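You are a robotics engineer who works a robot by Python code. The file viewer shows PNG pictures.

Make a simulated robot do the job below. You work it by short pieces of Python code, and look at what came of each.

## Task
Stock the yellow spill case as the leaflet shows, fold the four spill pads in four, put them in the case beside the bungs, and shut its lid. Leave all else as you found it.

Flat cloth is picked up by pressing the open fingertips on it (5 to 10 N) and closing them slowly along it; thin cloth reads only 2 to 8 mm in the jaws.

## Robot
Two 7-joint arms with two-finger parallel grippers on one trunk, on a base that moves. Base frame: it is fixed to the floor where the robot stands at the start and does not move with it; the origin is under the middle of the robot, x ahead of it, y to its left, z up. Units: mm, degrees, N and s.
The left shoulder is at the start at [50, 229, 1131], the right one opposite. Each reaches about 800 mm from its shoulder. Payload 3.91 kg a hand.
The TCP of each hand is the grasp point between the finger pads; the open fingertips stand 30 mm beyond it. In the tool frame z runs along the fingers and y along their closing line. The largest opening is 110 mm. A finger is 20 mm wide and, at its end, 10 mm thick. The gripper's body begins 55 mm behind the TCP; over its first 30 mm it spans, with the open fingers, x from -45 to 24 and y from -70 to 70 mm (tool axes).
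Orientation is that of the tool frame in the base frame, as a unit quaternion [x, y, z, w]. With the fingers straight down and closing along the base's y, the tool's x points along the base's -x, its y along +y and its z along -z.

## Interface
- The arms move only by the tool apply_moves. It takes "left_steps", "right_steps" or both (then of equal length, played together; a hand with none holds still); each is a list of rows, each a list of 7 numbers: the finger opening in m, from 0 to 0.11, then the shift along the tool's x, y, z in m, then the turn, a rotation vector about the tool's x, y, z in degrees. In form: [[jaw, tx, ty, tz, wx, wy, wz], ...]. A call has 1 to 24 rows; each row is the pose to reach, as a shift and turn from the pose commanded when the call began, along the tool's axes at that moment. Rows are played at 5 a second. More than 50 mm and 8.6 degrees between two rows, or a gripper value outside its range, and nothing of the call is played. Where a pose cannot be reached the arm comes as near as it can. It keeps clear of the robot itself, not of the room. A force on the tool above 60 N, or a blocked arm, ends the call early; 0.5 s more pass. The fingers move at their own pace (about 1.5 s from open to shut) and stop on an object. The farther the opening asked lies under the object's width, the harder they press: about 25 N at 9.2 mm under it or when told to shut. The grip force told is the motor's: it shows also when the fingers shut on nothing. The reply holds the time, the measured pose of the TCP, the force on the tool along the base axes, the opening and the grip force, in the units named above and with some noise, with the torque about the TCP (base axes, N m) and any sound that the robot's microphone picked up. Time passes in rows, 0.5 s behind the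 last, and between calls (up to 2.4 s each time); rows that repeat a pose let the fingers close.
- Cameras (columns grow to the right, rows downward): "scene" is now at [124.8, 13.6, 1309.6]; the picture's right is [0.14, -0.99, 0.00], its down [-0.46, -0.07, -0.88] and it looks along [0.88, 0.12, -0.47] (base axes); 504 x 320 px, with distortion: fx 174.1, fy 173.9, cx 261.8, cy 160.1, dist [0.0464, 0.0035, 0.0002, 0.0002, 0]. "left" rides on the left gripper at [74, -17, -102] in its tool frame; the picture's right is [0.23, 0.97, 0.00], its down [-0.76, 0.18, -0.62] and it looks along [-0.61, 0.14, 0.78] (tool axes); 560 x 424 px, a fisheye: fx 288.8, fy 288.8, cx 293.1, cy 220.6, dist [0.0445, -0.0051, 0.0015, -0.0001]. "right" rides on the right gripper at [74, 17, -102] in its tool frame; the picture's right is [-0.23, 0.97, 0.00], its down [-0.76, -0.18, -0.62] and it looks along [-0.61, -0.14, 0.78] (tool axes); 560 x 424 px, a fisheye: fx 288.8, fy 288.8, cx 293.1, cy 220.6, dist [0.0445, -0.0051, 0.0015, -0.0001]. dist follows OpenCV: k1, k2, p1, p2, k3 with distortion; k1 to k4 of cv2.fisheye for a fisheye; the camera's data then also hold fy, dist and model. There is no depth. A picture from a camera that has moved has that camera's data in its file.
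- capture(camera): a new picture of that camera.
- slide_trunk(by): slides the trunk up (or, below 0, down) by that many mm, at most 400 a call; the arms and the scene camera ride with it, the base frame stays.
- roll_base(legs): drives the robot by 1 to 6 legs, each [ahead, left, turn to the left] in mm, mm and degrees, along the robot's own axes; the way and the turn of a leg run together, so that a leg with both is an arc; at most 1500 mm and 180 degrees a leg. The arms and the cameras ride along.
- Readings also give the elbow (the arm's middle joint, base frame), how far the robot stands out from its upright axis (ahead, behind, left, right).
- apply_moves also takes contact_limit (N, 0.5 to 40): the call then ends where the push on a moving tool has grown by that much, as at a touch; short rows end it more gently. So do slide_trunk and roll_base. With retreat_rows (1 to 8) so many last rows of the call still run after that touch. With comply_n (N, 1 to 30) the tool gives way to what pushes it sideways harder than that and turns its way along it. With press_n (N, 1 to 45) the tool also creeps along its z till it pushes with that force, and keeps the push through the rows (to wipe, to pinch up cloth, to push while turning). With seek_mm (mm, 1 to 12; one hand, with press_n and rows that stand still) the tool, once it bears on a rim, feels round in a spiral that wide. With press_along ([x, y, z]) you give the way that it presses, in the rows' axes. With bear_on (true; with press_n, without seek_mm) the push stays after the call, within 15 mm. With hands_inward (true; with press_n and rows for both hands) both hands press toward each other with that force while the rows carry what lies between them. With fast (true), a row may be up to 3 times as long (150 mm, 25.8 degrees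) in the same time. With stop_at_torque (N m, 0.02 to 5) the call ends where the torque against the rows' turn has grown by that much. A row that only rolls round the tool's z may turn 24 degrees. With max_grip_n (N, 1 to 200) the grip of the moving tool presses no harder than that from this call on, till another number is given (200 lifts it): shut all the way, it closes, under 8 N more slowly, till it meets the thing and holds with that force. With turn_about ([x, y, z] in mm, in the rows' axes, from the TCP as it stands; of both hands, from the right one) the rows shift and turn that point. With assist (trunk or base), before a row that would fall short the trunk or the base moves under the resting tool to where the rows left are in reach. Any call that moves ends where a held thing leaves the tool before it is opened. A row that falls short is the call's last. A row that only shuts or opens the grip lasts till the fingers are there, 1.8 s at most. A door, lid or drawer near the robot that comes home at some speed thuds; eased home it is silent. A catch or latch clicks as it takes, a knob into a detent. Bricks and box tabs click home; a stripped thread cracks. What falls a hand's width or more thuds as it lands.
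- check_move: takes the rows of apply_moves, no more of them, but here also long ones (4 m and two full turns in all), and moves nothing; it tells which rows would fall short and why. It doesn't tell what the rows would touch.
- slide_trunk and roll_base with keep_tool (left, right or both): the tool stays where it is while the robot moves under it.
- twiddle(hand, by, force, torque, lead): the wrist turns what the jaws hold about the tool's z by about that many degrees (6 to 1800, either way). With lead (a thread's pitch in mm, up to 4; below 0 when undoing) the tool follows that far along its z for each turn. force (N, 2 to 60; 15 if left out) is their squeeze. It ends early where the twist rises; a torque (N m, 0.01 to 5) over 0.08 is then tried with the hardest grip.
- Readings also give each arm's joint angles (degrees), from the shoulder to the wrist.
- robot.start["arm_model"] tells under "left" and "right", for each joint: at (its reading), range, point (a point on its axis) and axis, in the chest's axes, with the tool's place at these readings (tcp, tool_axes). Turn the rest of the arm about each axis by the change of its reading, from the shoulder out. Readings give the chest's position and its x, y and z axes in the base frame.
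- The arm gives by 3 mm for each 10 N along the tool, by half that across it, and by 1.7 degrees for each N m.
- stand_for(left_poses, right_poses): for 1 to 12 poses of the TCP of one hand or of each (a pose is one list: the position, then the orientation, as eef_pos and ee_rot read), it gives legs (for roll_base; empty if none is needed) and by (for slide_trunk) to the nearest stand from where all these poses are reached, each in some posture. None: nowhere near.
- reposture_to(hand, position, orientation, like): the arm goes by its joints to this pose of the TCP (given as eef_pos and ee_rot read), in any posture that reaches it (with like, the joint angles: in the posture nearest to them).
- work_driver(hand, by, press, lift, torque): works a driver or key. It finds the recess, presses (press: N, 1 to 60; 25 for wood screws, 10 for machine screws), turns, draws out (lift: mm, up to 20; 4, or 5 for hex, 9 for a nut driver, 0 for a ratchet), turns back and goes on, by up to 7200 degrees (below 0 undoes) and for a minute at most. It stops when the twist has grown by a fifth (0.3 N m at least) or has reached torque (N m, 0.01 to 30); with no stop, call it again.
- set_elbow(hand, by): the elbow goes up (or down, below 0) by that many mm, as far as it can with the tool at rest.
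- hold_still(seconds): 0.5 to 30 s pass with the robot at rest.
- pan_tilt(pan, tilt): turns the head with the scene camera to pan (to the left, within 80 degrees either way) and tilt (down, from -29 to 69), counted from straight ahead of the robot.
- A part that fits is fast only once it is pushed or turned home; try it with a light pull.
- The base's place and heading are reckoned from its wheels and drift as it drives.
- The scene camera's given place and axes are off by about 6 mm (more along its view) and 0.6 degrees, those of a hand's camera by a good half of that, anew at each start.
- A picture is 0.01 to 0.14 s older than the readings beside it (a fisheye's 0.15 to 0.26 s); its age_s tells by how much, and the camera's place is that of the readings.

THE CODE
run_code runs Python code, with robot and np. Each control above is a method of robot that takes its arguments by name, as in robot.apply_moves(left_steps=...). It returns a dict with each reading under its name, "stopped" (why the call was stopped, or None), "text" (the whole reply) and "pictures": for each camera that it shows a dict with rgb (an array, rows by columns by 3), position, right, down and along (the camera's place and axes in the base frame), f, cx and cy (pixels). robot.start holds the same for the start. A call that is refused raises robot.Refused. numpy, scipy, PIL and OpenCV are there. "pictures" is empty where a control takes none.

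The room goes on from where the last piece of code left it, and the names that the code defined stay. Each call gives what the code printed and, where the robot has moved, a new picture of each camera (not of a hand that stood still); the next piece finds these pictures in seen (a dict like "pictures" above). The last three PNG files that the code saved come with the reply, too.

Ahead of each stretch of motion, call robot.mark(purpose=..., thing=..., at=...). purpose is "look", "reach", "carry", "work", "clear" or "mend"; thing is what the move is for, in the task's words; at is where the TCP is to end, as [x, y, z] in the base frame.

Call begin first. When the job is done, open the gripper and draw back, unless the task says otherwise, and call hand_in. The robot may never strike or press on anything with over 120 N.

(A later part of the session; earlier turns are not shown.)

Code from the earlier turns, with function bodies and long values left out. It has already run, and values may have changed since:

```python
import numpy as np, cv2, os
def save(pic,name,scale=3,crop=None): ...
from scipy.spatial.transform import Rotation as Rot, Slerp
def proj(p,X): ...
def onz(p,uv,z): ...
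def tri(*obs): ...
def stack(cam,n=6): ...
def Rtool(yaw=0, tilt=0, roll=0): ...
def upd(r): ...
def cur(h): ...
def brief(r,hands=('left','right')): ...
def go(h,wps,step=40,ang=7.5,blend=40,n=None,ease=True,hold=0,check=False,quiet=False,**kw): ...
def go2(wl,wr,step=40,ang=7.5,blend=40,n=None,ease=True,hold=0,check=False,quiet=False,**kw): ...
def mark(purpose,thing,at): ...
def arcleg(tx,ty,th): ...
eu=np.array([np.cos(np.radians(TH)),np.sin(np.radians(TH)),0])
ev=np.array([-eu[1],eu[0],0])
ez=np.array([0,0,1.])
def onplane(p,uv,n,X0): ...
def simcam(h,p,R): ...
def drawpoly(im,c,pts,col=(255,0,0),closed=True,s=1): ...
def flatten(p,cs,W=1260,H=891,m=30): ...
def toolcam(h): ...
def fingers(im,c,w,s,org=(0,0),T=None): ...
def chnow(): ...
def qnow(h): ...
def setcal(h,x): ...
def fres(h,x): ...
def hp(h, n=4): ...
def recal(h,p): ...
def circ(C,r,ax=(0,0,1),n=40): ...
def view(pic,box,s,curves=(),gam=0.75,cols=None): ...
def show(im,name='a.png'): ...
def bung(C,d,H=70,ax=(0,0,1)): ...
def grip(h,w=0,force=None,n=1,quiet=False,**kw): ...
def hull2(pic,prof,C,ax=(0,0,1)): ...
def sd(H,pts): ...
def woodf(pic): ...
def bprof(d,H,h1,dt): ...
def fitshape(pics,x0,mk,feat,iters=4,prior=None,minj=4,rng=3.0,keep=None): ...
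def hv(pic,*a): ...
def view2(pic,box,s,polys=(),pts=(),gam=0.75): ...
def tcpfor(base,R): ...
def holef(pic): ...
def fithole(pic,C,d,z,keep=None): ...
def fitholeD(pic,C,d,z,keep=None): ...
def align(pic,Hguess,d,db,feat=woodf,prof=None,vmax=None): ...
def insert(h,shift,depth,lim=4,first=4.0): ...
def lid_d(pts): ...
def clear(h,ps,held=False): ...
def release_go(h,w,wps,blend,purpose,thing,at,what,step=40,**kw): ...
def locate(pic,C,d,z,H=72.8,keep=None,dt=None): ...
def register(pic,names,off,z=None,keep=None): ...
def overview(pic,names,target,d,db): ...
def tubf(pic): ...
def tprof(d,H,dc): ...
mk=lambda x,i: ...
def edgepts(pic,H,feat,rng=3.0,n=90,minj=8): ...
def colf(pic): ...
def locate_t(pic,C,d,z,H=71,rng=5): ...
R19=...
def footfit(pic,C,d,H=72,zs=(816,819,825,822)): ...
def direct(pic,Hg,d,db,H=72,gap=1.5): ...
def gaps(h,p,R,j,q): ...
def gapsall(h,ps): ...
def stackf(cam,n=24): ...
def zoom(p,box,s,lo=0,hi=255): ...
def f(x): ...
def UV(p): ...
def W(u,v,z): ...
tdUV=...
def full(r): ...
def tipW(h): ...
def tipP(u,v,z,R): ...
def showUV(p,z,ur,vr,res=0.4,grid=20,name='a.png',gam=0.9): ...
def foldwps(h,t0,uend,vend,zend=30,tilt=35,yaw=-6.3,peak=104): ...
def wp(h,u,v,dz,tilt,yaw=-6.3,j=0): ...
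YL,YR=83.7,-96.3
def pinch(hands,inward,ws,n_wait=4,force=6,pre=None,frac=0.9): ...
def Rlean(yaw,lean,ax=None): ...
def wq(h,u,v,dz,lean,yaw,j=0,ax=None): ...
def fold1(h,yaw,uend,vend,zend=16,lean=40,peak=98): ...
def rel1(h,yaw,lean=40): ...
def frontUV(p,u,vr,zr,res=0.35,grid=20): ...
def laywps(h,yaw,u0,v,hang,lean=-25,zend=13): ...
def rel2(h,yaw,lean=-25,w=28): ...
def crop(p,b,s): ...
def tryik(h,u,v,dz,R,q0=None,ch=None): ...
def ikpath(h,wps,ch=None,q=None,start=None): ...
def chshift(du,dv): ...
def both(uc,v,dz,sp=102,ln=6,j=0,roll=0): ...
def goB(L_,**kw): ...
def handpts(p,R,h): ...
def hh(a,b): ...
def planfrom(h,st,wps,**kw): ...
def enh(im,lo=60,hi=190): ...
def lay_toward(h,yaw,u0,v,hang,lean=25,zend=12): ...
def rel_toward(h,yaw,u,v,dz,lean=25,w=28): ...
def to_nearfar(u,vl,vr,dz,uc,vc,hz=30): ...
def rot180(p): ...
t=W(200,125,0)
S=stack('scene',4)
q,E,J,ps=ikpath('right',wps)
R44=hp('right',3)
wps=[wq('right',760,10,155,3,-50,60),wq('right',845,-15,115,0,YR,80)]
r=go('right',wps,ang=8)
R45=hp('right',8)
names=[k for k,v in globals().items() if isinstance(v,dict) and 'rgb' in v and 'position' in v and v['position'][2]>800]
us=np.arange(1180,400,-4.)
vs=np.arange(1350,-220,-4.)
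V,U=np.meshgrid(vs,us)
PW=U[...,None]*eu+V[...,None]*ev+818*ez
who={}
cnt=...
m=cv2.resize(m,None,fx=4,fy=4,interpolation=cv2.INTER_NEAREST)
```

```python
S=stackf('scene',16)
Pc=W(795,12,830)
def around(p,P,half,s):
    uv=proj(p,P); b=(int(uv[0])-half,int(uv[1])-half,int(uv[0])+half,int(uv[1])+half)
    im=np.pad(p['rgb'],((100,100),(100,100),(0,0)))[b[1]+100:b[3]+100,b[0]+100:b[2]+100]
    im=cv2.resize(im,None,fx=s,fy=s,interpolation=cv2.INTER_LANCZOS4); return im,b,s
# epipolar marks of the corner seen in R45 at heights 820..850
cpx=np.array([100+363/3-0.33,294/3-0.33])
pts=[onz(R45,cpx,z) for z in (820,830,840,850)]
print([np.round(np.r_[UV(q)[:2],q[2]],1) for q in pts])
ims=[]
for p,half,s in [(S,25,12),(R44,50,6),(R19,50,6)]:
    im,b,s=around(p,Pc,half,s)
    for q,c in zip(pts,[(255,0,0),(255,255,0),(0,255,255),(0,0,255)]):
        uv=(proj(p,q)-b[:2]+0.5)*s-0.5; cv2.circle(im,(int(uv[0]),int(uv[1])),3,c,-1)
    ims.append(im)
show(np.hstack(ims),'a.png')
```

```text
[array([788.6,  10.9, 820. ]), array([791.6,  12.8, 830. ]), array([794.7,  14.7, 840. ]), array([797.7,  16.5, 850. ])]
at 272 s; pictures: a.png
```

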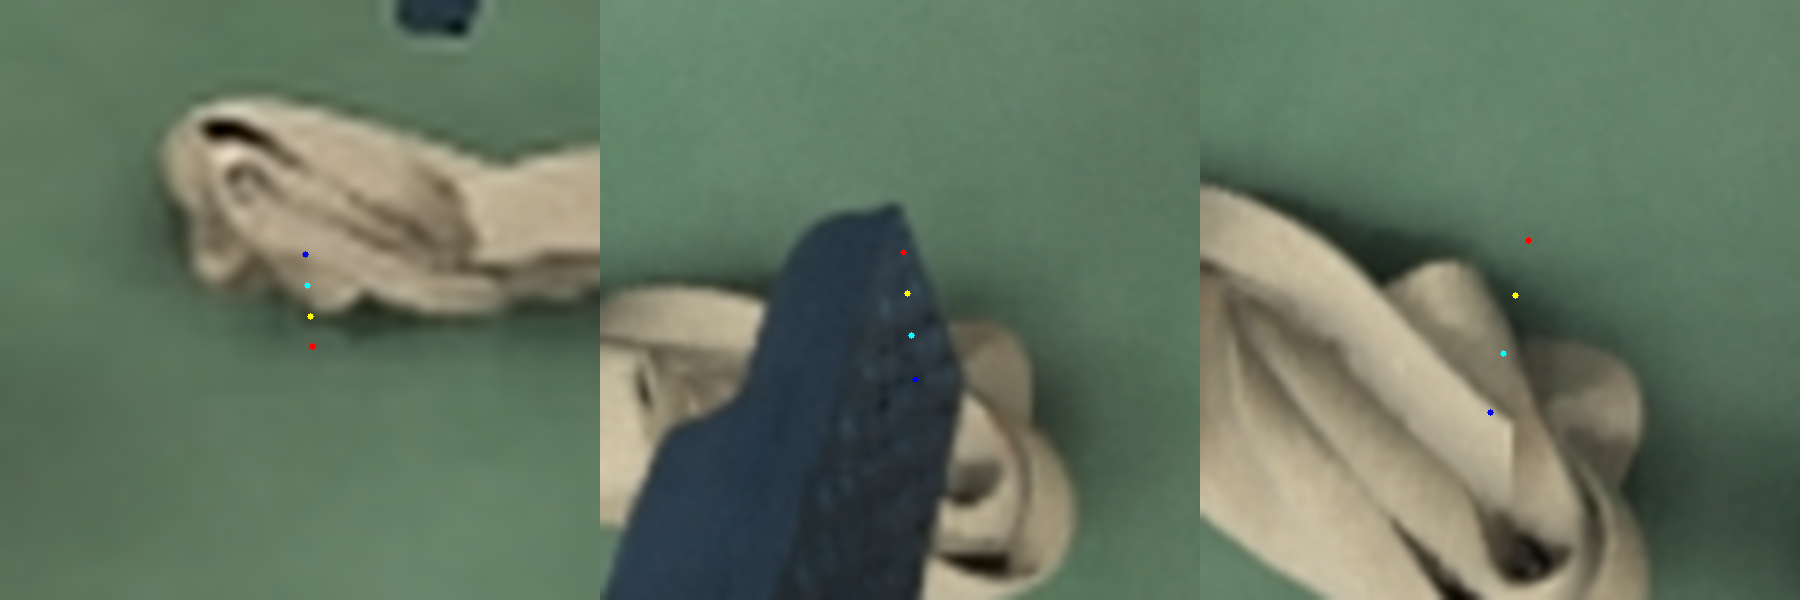

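```python
mark('reach','cream spill pad',W(860,-167,850))
r=go('right',[wq('right',858,-150,85,0,YR,56),wq('right',860,-166,42,0,YR,50)])
R46=hp('right',4); save(R46,'r.png',3,crop=(100,0,480,260))
show(tdUV(R46,822,(790,920),(-220,-90),0.15,10,1.0),'a.png')
```

```text
t 274.3 stopped: None base [209.5, 94.6, 13.4] chest z 1126.0
  right [837.1, -257.5, 889.0] ypr [-96.3   0.2   0.2] w 49.1 grip 0.0 F [-0.1, 0.5, -0.6] T [-0.07, 0.0, 0.02] 
    q [103.5, 54.9, -124.8, 62.0, -71.6, 73.1, -68.5] elb [552.0, -313.9, 1160.2]
  >> right joints allow a turn about the tool's z of: [240.0, -100.0]
at 274 s; pictures: scene, right, r.png, a.png
```

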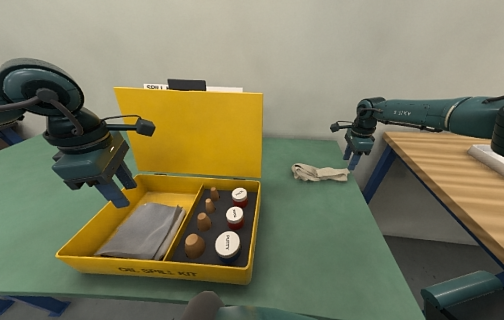

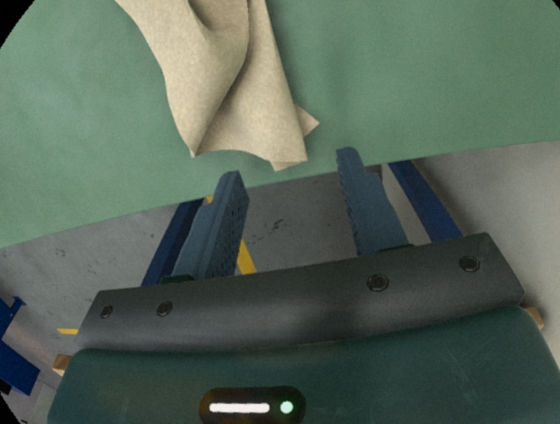

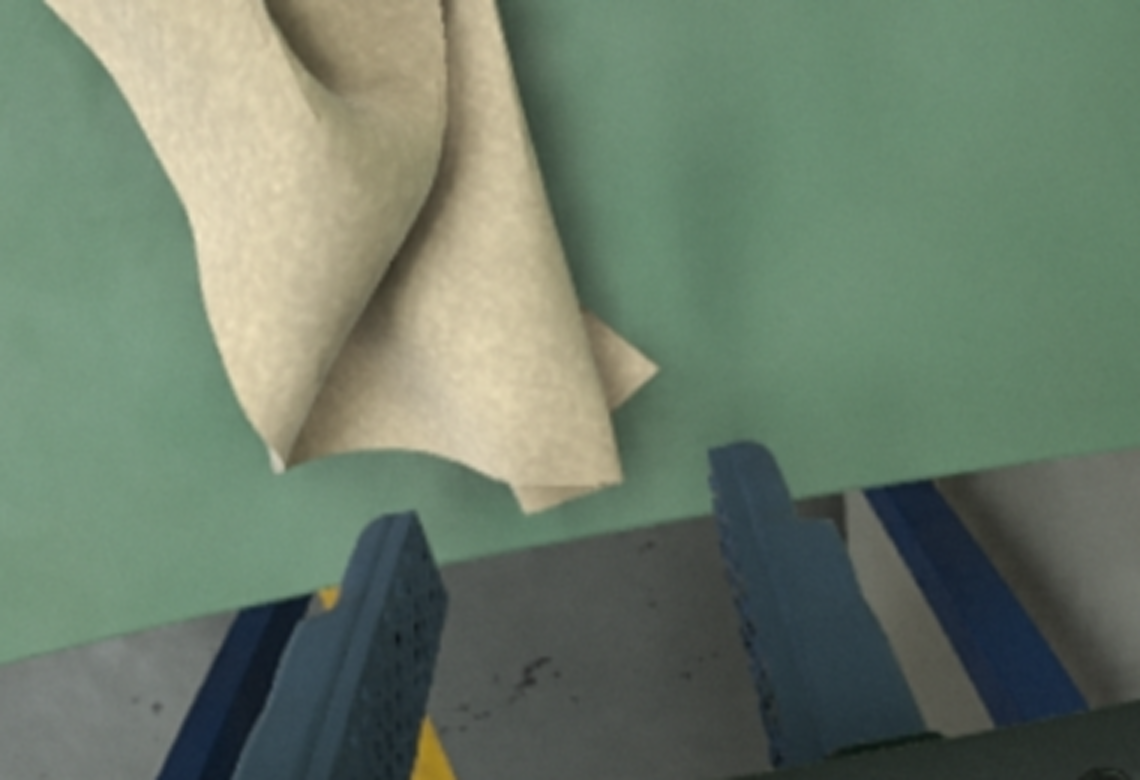

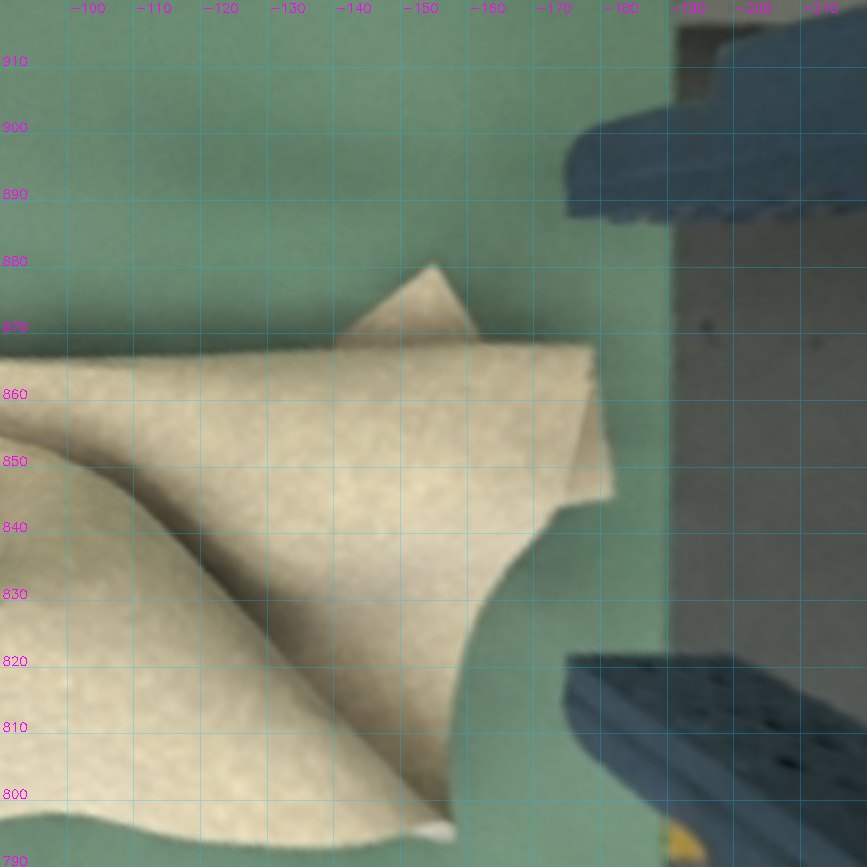

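```python
r=go('right',[wq('right',863,-163,7,0,YR,50)],n=2,quiet=True)
mark('work','cream spill pad',W(863,-163,848))
r=pinch(['right'],{'right':[0,0,0]},[45,40,35,30,25,20,16,12,8,0,0],n_wait=3,force=5)
print(tipW('right')); save(hp('right',2),'r.png',3,crop=(100,0,480,260))
```

```text
t 284.3 stopped: None base [209.5, 94.6, 13.4] chest z 1126.0
  right [840.9, -255.1, 847.1] ypr [-96.3  -0.4   0.2] w 4.4 grip 5.0 F [-1.2, -0.1, 4.6] T [-0.04, 0.03, 0.02] 
    q [96.8, 52.8, -123.6, 58.1, -70.3, 68.6, -70.0] elb [561.8, -305.0, 1139.1]
  >> right joints allow a turn about the tool's z of: [240.0, -100.0]
[ 863.6 -162.6  817.1]
at 284 s; pictures: scene, right, r.png
```

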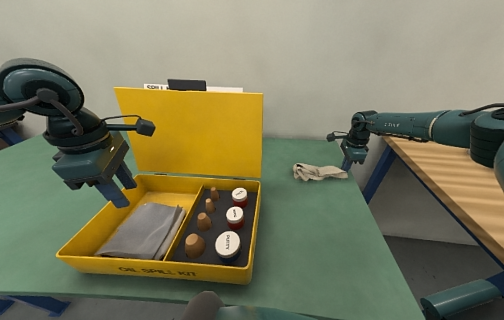

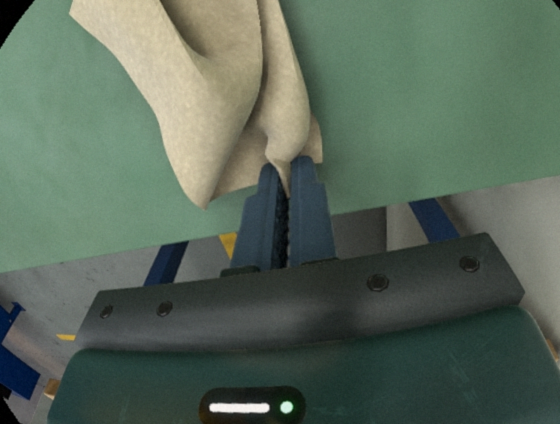

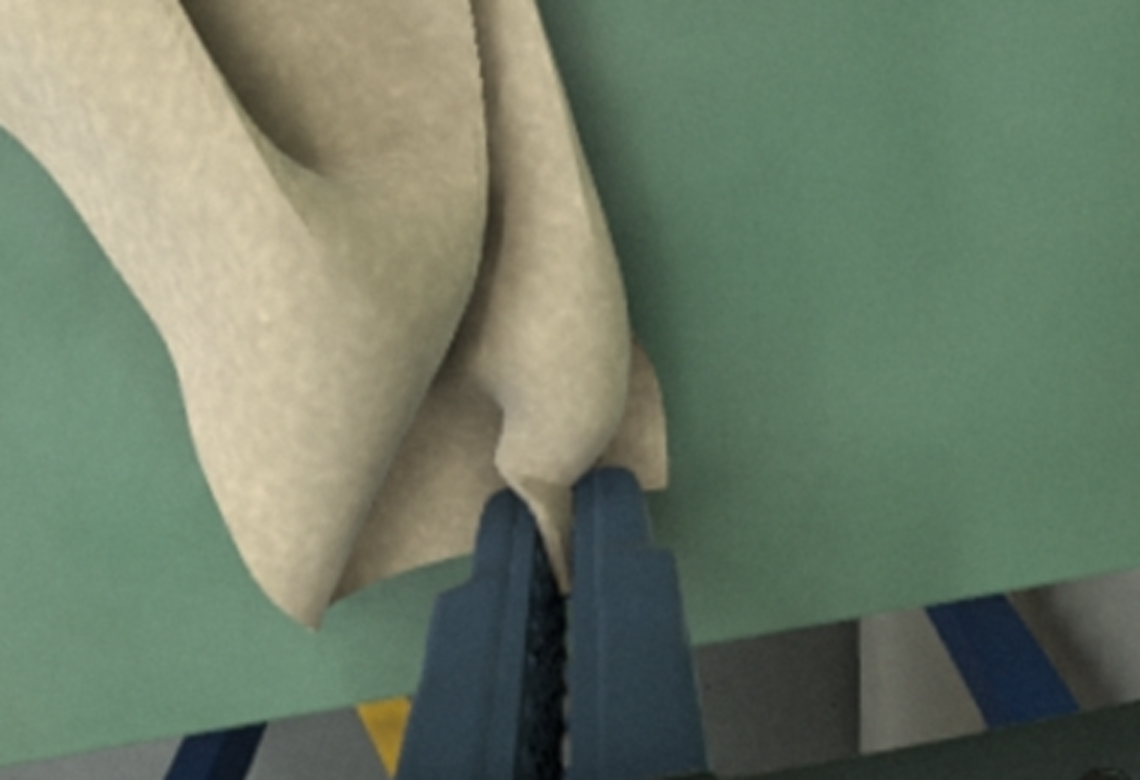

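```python
mark('carry','cream spill pad',W(630,0,1290))
wps=[wq('right',855,-140,90,0,YR),wq('right',770,-65,280,12,YR),wq('right',640,-5,445,30,YR)]
q,E,J,ps=ikpath('right',wps); print(np.round(q),E); gapsall('right',ps)
r=go('right',wps,step=32)
S=stack('scene',3); save(S,'s.png',3)
```

```text
[ 157.   50. -105.  107.  -68.  106.  -19.] [0. 0.]
min body/cam/arm gap [224. 165. 228.] ik 0.0 q7 -68.0 -18.0
t 288.4 stopped: None base [209.5, 94.6, 13.4] chest z 1126.5
  right [622.4, -70.1, 1284.6] ypr [-96.4   0.1  29.9] w 4.4 grip 4.4 F [-0.2, 0.7, -0.5] T [-0.09, 0.0, 0.01] 
    q [157.3, 50.1, -105.2, 107.5, -67.9, 105.4, -18.2] elb [449.0, -319.0, 1321.9]
  >> right joints allow a turn about the tool's z of: [190.0, -150.0]
at 289 s; pictures: scene, right, s.png
```

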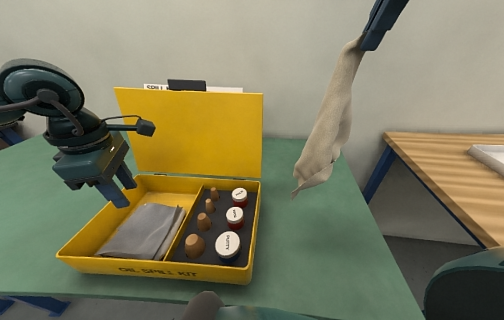

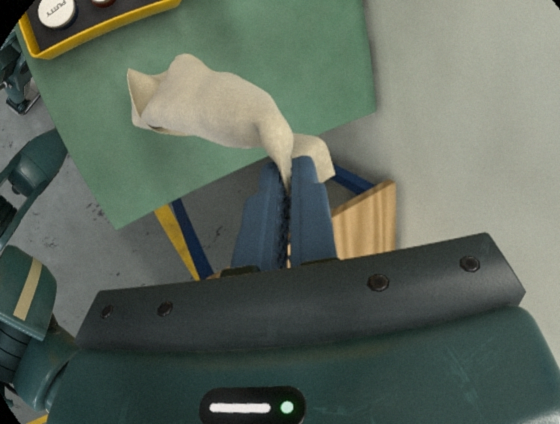

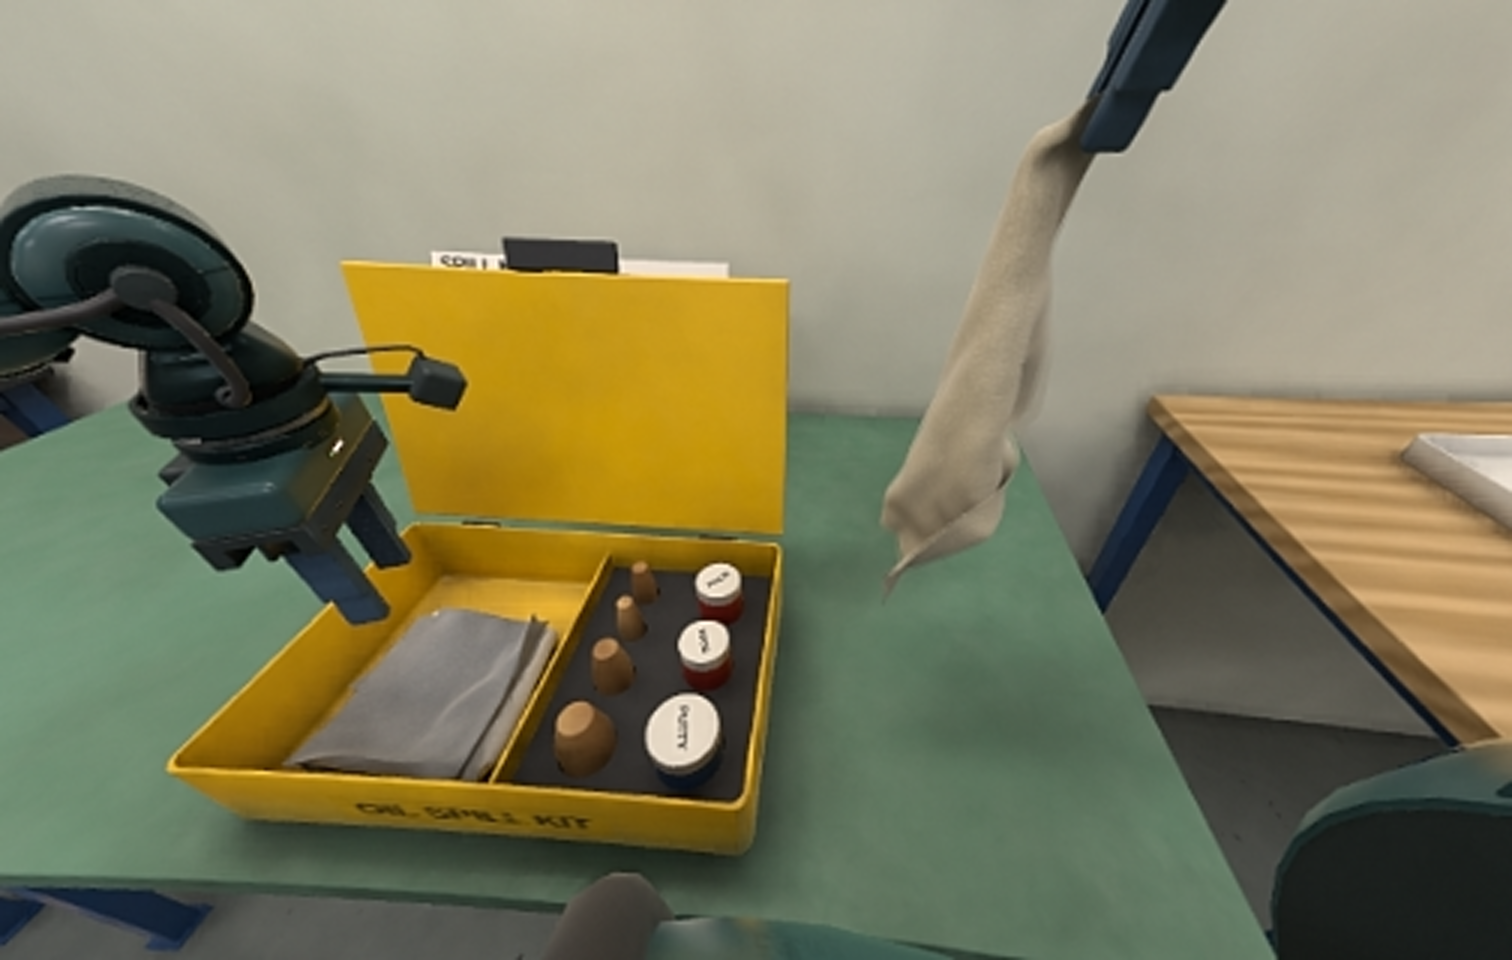

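```python
S=robot.capture(camera='scene')['pictures']['scene']; R47=hp('right',1)
show(np.hstack([zoom(S,(270,20,400,220),4.5),np.pad(zoom(R47,(110,30,350,200),4),((0,220),(0,0),(0,0)))]),'a.png')
for z in (880,900,920,940,960,980):
    q=onz(S,np.array([295,200.]),z); print(z,np.round(UV(q)),np.round(proj(R47,q)))
```

```text
880 [658.  59. 880.] [177.  62.]
900 [642.  63. 900.] [168.  63.]
920 [625.  66. 920.] [158.  65.]
940 [608.  70. 940.] [148.  67.]
960 [592.  73. 960.] [136.  69.]
980 [575.  77. 980.] [122.  72.]
at 292 s; pictures: a.png
```

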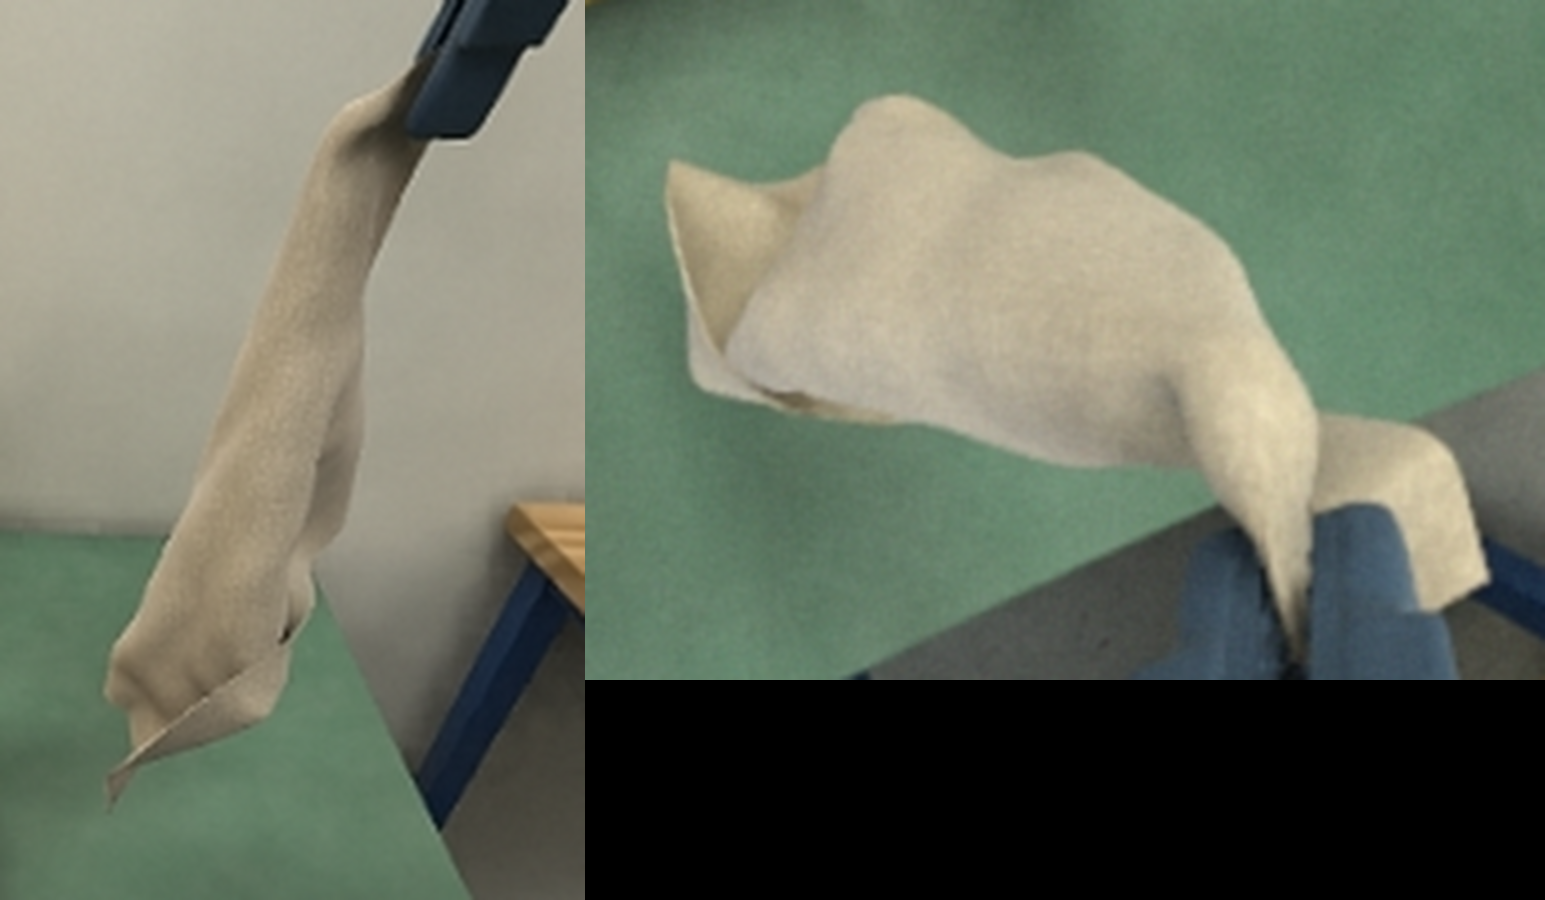

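```python
mark('carry','cream spill pad',W(480,620,1290))
t=W(100,900,0)
r=upd(robot.roll_base(legs=[arcleg(t[0],t[1],-6.0)])); brief(r,('left','right'))
print(tipW('left'),tipW('right'))
mark('look','fourth spill pad',cur('right')[0])
r=upd(robot.pan_tilt(pan=80,tilt=15))
SB=stackf('scene',10); save(SB,'a.png',3)
```

```text
t 299.2 stopped: None base [209.6, 905.0, -6.3] chest z 1126.4
  left [660.2, 1041.2, 1023.7] ypr [83.5  0.2 -0.1] w 41.4 grip 0.1 F [0.0, 0.2, -0.3] T [-0.01, 0.03, -0.01] 
    q [106.2, 45.3, -94.4, 106.3, -77.3, 93.9, -29.3] elb [526.0, 1309.1, 1190.0]
  right [539.5, 615.0, 1284.5] ypr [-115.9    0.2   30. ] w 4.4 grip 4.3 F [-0.3, 0.6, -0.5] T [-0.07, -0.01, 0.02] 
    q [157.3, 50.2, -105.2, 107.5, -67.9, 105.4, -18.3] elb [293.1, 439.0, 1321.1]
[ 543.9 1106.5  993.7] [ 484.   664.5 1258.5]
at 301 s; pictures: scene, right, left, a.png
```

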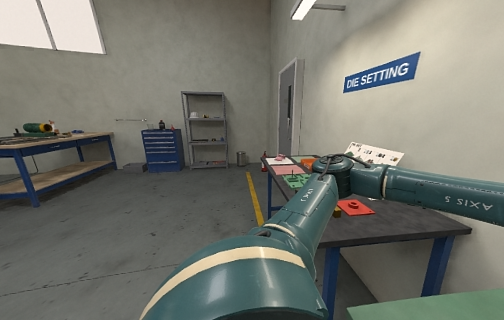

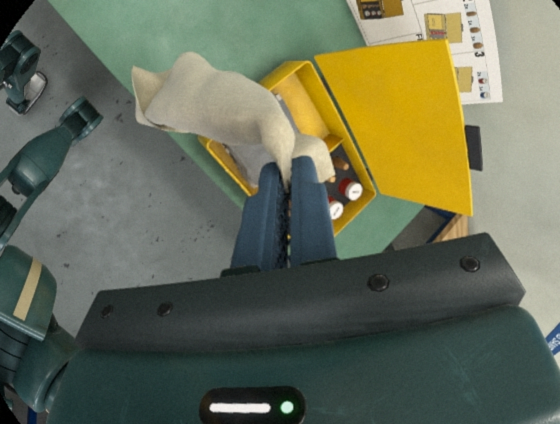

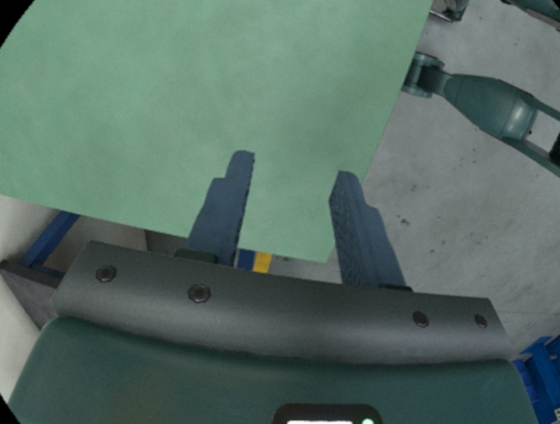

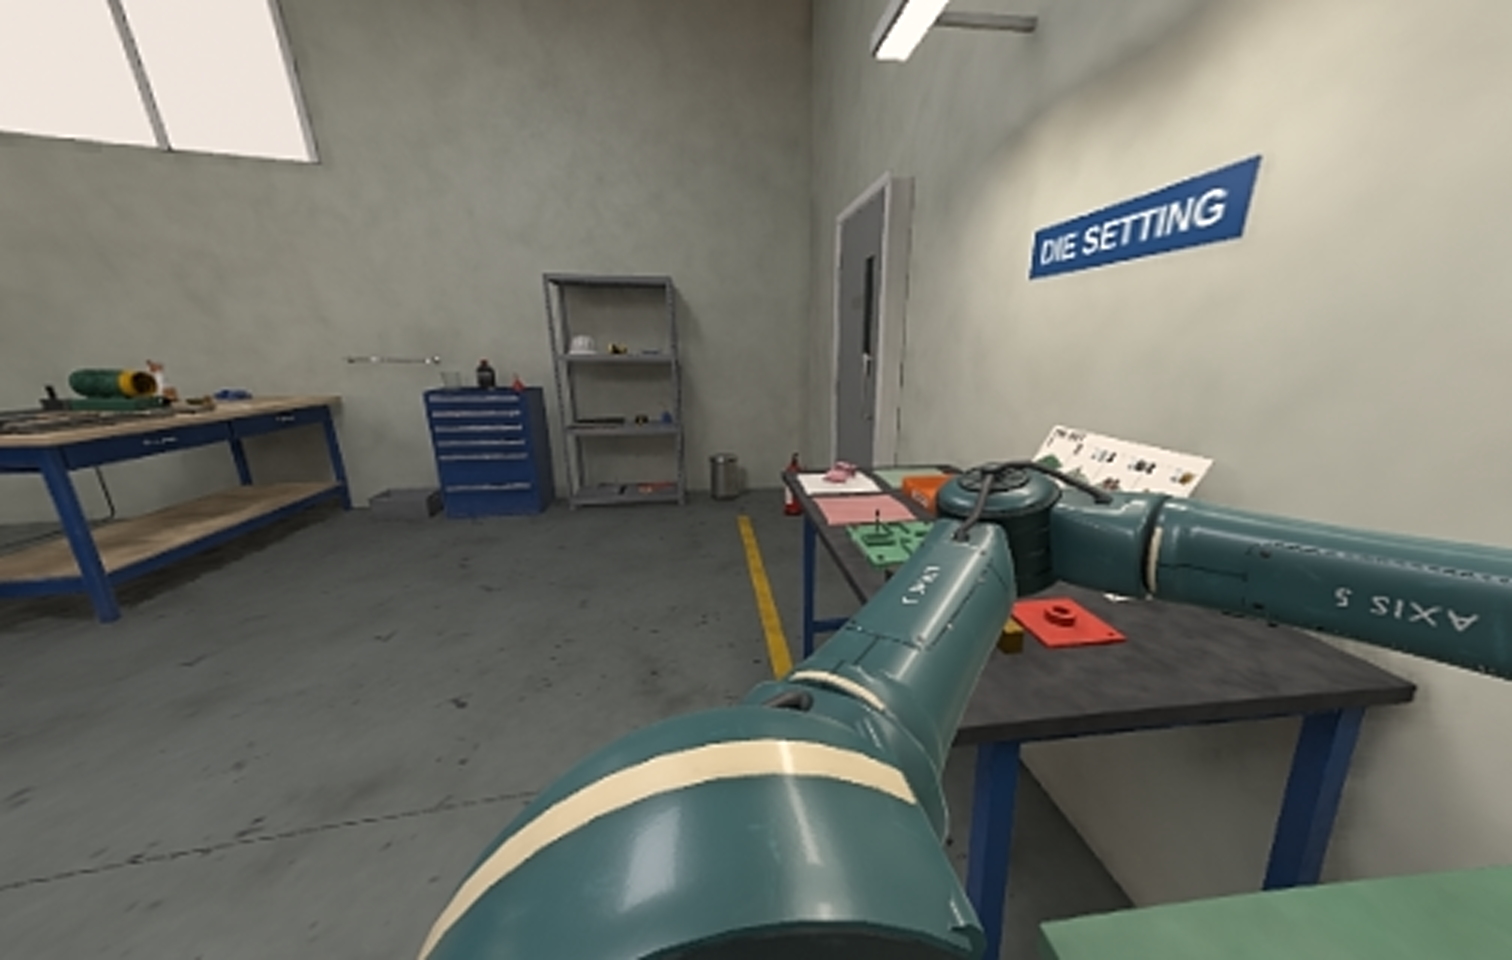

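```python
show(zoom(SB,(255,145,335,200),16,20,240),'b.png')
mark('reach','cream spill pad',W(573,1050,1055))
r=upd(robot.pan_tilt(pan=0,tilt=32))
def Rside(yaw,a): return Rot.from_rotvec(np.radians(a)*eu)*Rtool(yaw,0)
def wt(u,v,z,R,j=0): return (tipP(u,v,z,R),R,j)
Rr0=cur('right')[1]
wl=[wt(573,1035,1045,Rside(YL,-58),44)]; wr=[wt(600,830,1290,Rr0,0)]
for h,w_ in (('left',wl),('right',wr)):
    q,E,J,ps=ikpath(h,w_); print(np.round(q),E)
r=go2(wl,wr,step=25,ang=7)
S=stack('scene',2); save(S,'s.png',3); L18=hp('left',1); save(L18,'l.png',2)
```

```text
[ 85.  58. -77. 100. -45.  62. -57.] [0. 0.]
[ 145.   14. -105.   71.  -69.   99.  -20.] [0. 0.]
t 305.8 stopped: None base [209.6, 905.1, -6.3] chest z 1126.5
  left [683.9, 992.4, 1061.4] ypr [ 83.1 -58.   -0.6] w 44.2 grip 0.1 F [-0.8, 0.4, -0.5] T [-0.09, -0.01, 0.11] 
    q [83.5, 57.9, -75.0, 100.2, -46.2, 62.1, -56.4] elb [489.2, 1359.1, 1110.9]
  right [672.7, 766.9, 1315.5] ypr [-116.1    0.3   30. ] w 4.4 grip 4.1 F [-0.2, 0.6, -0.6] T [-0.07, 0.0, 0.02] 
    q [144.8, 14.1, -104.3, 70.9, -69.5, 99.8, -19.5] elb [404.1, 597.1, 1373.1]
  >> left joints allow a turn about the tool's z of: [120.0, -260.0]
  >> right joints allow a turn about the tool's z of: [210.0, -150.0]
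at 307 s; pictures: scene, right, left, b.png, s.png, l.png
```

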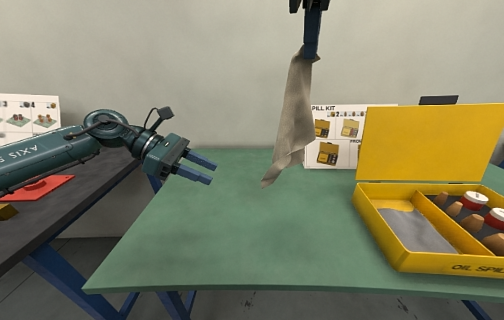

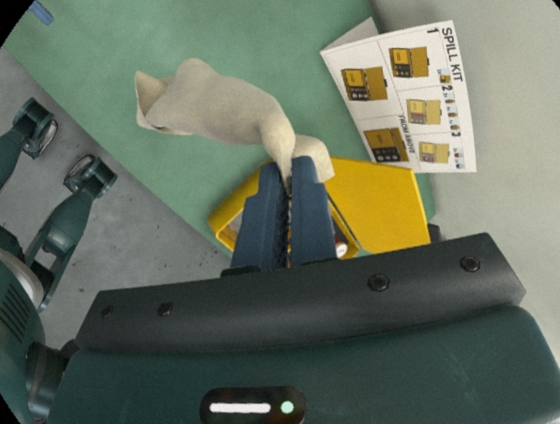

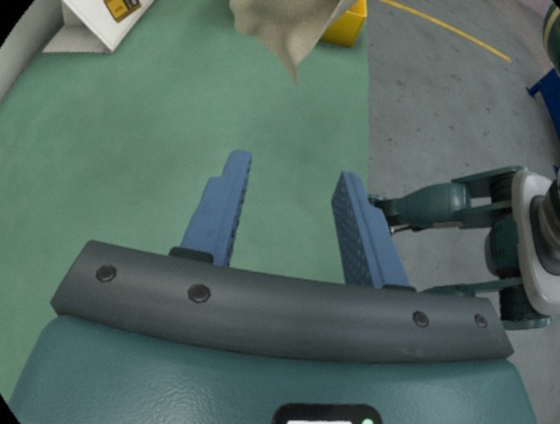

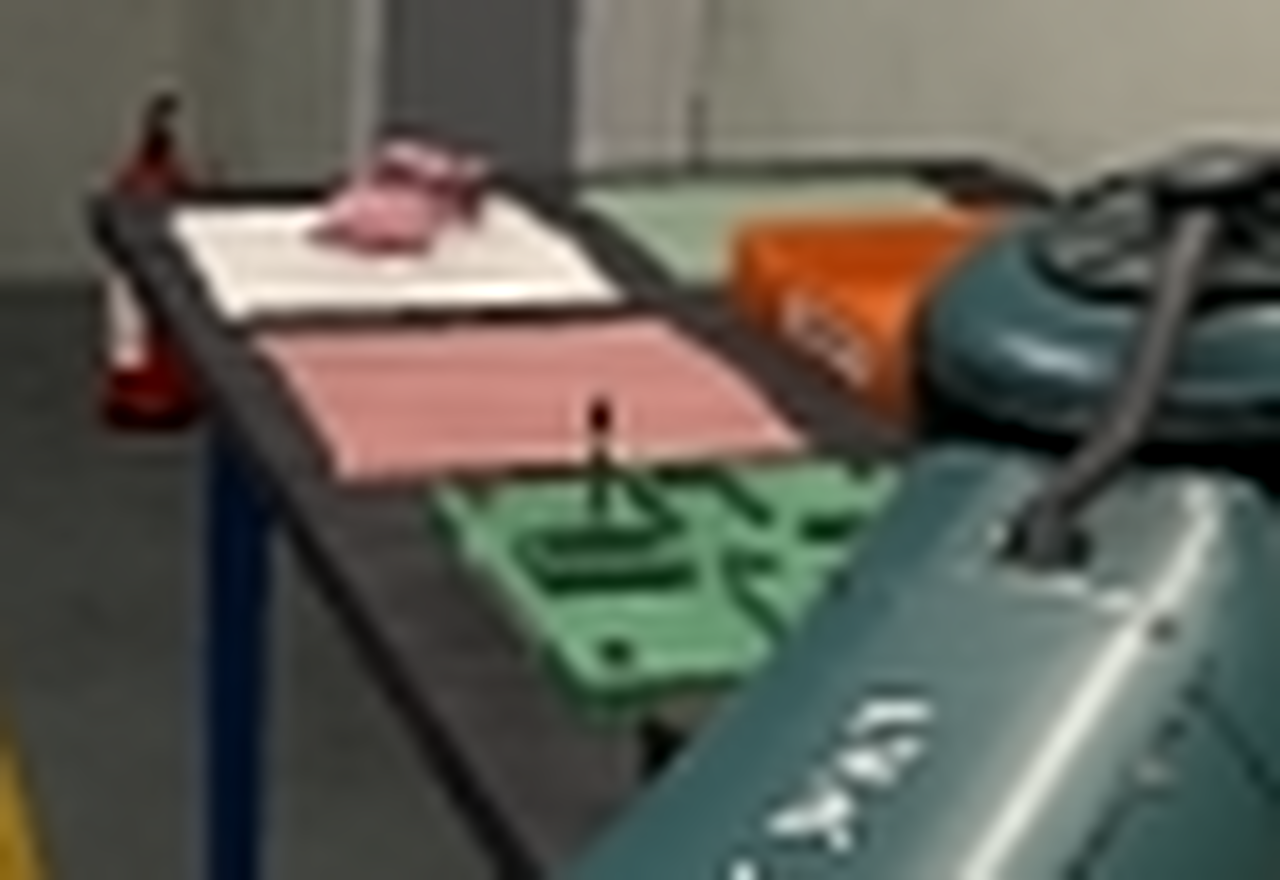

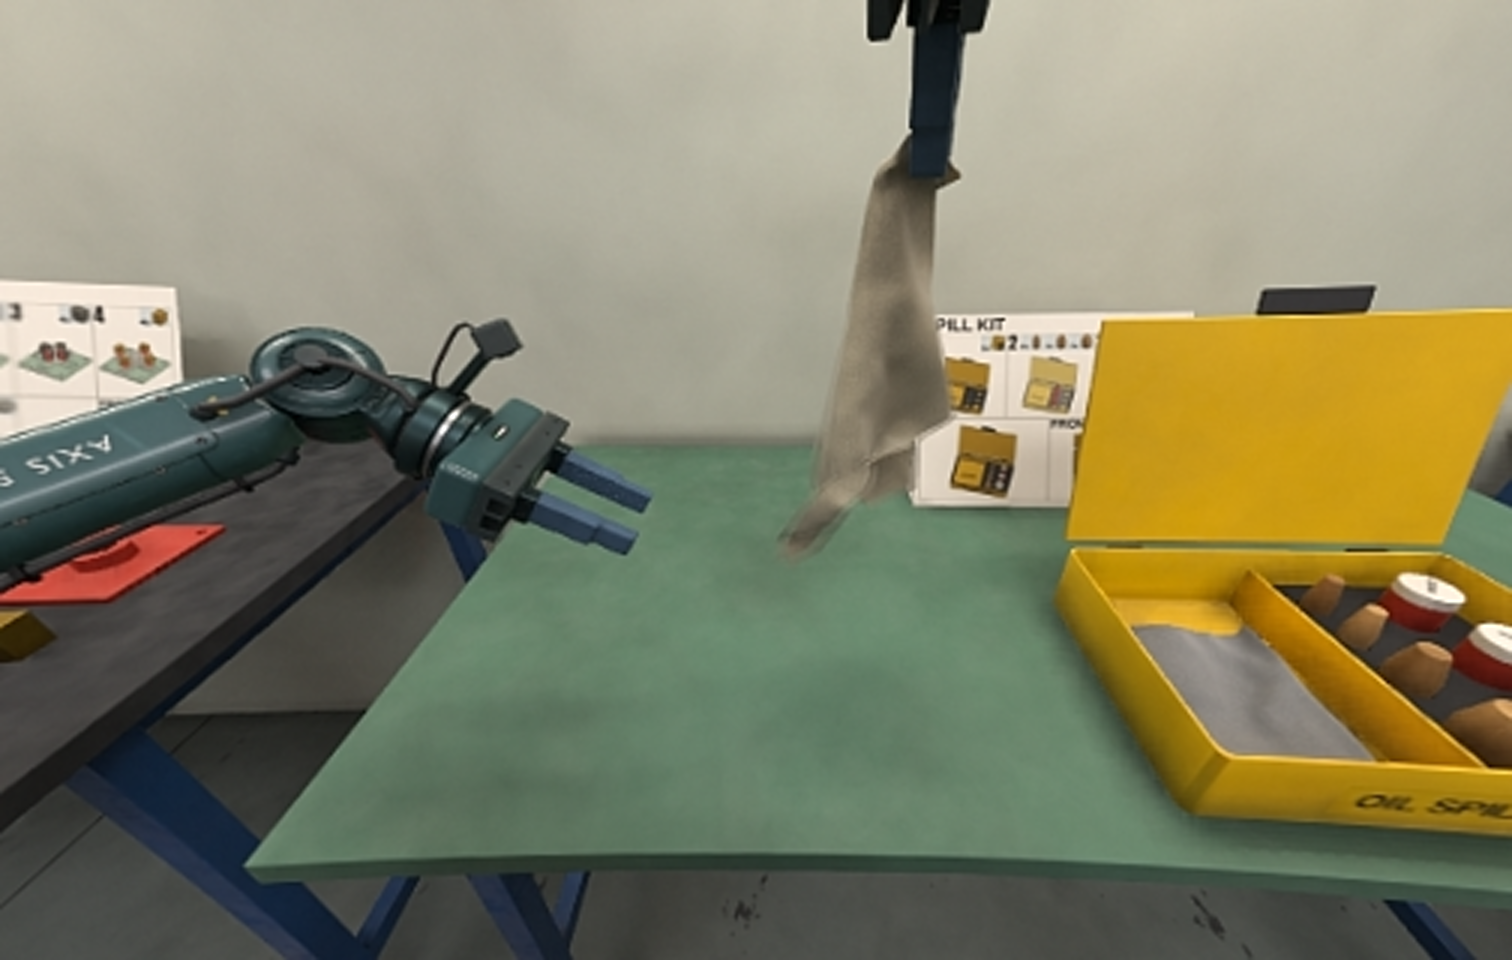

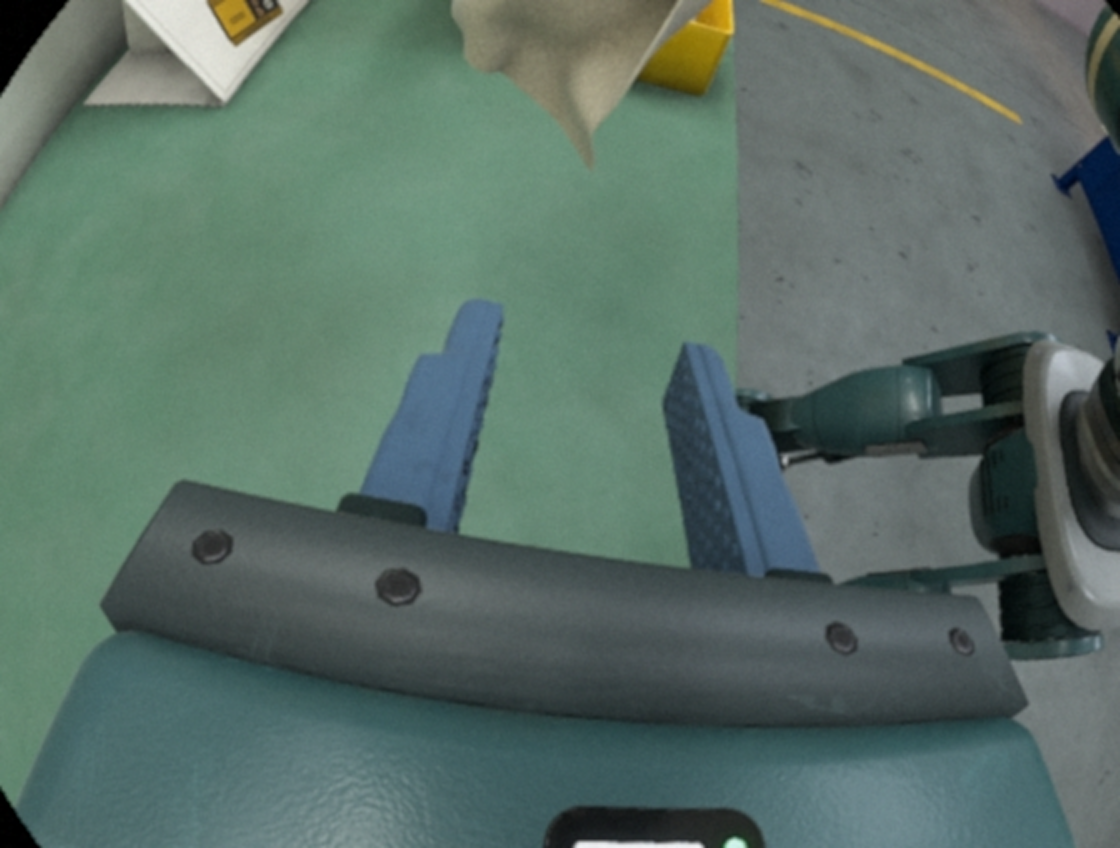

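```python
S=stack('scene',3); L19=hp('left',3); R48=hp('right',3)
def gridzoom(p,box,s,step=10):
    im=zoom(p,box,s).copy()
    for x in range(int(np.ceil(box[0]/step)*step),box[2],step):
        c=int((x-box[0]+0.5)*s); cv2.line(im,(c,0),(c,8),(255,0,255),1); cv2.putText(im,str(x),(c-12,20),0,0.4,(255,0,255),1)
        for y in range(int(np.ceil(box[1]/step)*step),box[3],step): cv2.circle(im,(c,int((y-box[1]+0.5)*s)),1,(255,0,255),-1)
    for y in range(int(np.ceil(box[1]/step)*step),box[3],step):
        c=int((y-box[1]+0.5)*s); cv2.putText(im,str(y),(2,c+4),0,0.4,(255,0,255),1)
    return im
show(np.hstack([gridzoom(S,(245,120,325,200),7),gridzoom(L19,(250,10,330,90),7),gridzoom(R48,(120,55,200,135),7)]),'a.png')
```

```text
at 310 s; pictures: a.png
```

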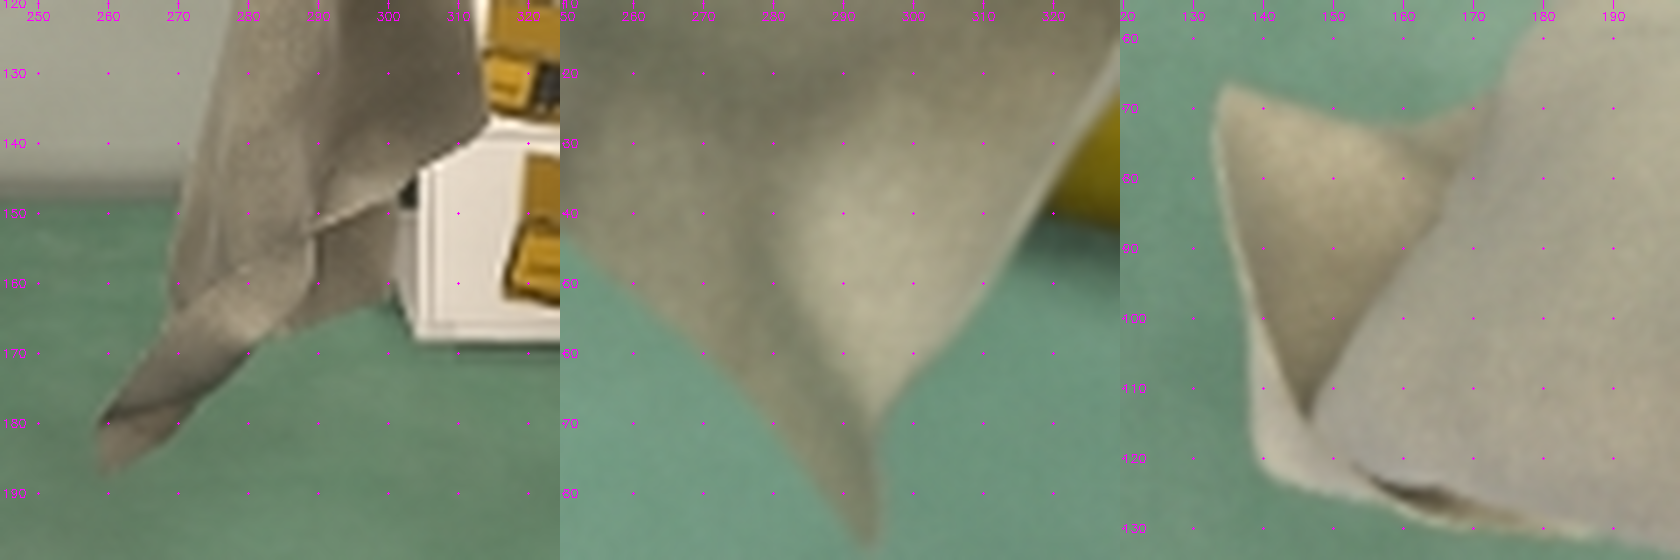

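```python
def T3(*obs):
    X,e=tri(*[(p,np.array(uv,float)) for p,uv in obs]); x=UV(X); print(np.round(x,1),e); return np.array(x)
A=T3((S,(260,187)),(L19,(294,88)),(R48,(135,67)))
A2=T3((L19,(294,88)),(R48,(135,67)))
K=T3((S,(258.5,180)),(L19,(295,69)),(R48,(133,73)))
def curve3(p1,pts1,p2,poly2):
    # points of an edge seen in p1, matched on a polyline in p2
    poly=np.array(poly2,float); t=np.linspace(0,len(poly)-1,400); P2=np.c_[np.interp(t,np.arange(len(poly)),poly[:,0]),np.interp(t,np.arange(len(poly)),poly[:,1])]
    out=[]
    for uv in pts1:
        best=min(((sum(tri((p1,np.array(uv,float)),(p2,q))[1]),i) for i,q in enumerate(P2[::4])))
        X,e=tri((p1,np.array(uv,float)),(p2,P2[::4][best[1]])); out.append(np.round(UV(X))); print('  ',uv,np.round(P2[::4][best[1]]),out[-1],e)
    return out
print('edge1'); curve3(L19,[(300,62),(310,50),(320,35)],R48,[(133,73),(135,88),(140,102),(146,115),(153,122),(165,128)])
print('edge2'); curve3(L19,[(285,77),(275,66),(262,53)],R48,[(135,67),(145,70),(158,73),(168,70),(174,67)])
```

```text
[579.5 923.5 999.4] [1.2, 1.8, 2.5]
[579.6 920.9 997.7] [2.1, 1.4]
[ 578.   923.6 1022.1] [2.6, 4.3, 6.3]
edge1
   (300, 62) [133.  73.] [ 576.  917. 1024.] [2.6, 1.7]
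   (310, 50) [133.  75.] [ 573.  915. 1037.] [0.0, 0.0]
   (320, 35) [134.  81.] [ 569.  909. 1048.] [0.0, 0.0]
edge2
   (285, 77) [143.  70.] [587. 911. 998.] [0.1, 0.1]
   (275, 66) [158.  73.] [598. 894. 995.] [0.1, 0.1]
   (262, 53) [169.  69.] [ 612.  888. 1001.] [0.1, 0.1]
at 310 s; pictures: none, as the robot has not moved
```

```python
def Ruv(zdir,ydir):
    z=np.array(zdir,float); z=z[0]*eu+z[1]*ev+z[2]*ez; z/=np.linalg.norm(z)
    y=np.array(ydir,float); y=y[0]*eu+y[1]*ev+y[2]*ez; y-=z*(y@z); y/=np.linalg.norm(y)
    return Rot.from_matrix(np.c_[np.cross(y,z),y,z])
def uvv(w): return np.array([w@eu,w@ev,w[2]])
print(np.round(uvv(cur('left')[1].apply([0,1,0])),2))
zd=np.array([0.52,-0.82,-0.22]); zd/=np.linalg.norm(zd)
RL=Ruv(zd,[-0.84,-0.53,-0.1]); print(np.round(uvv(RL.apply([1,0,0])),2))
G=np.array([590,902,1008.])
wl=[wt(*(G-zd*60),RL,36),wt(*G,RL,34)]
q,E,J,ps=ikpath('left',wl); print(np.round(q),E)
mark('reach','cream spill pad',W(*(G-zd*30)))
r=go('left',wl,step=22,blend=15)
save(hp('left',2),'l.png',3,crop=(150,0,450,260)); save(stack('scene',2),'s.png',6,crop=(190,110,340,220))
```

```text
[-1.  0. -0.]
[ 0.  -0.2  1. ]
[  55.   44.  -64.  122. -137.   28.   20.] [0. 0.]
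t 312.1 stopped: None base [209.5, 905.1, -6.3] chest z 1126.0
  left [671.7, 858.8, 1014.5] ypr [ 92.8 -75.9 -22.5] w 34.1 grip 0.0 F [-0.7, 0.2, -0.4] T [-0.05, -0.01, 0.09] 
    q [65.5, 46.3, -76.0, 121.5, -145.1, 23.3, 34.3] elb [513.0, 1315.2, 1036.1]
  >> left joints allow a turn about the tool's z of: [230.0, -200.0]
at 312 s; pictures: scene, left, l.png, s.png
```

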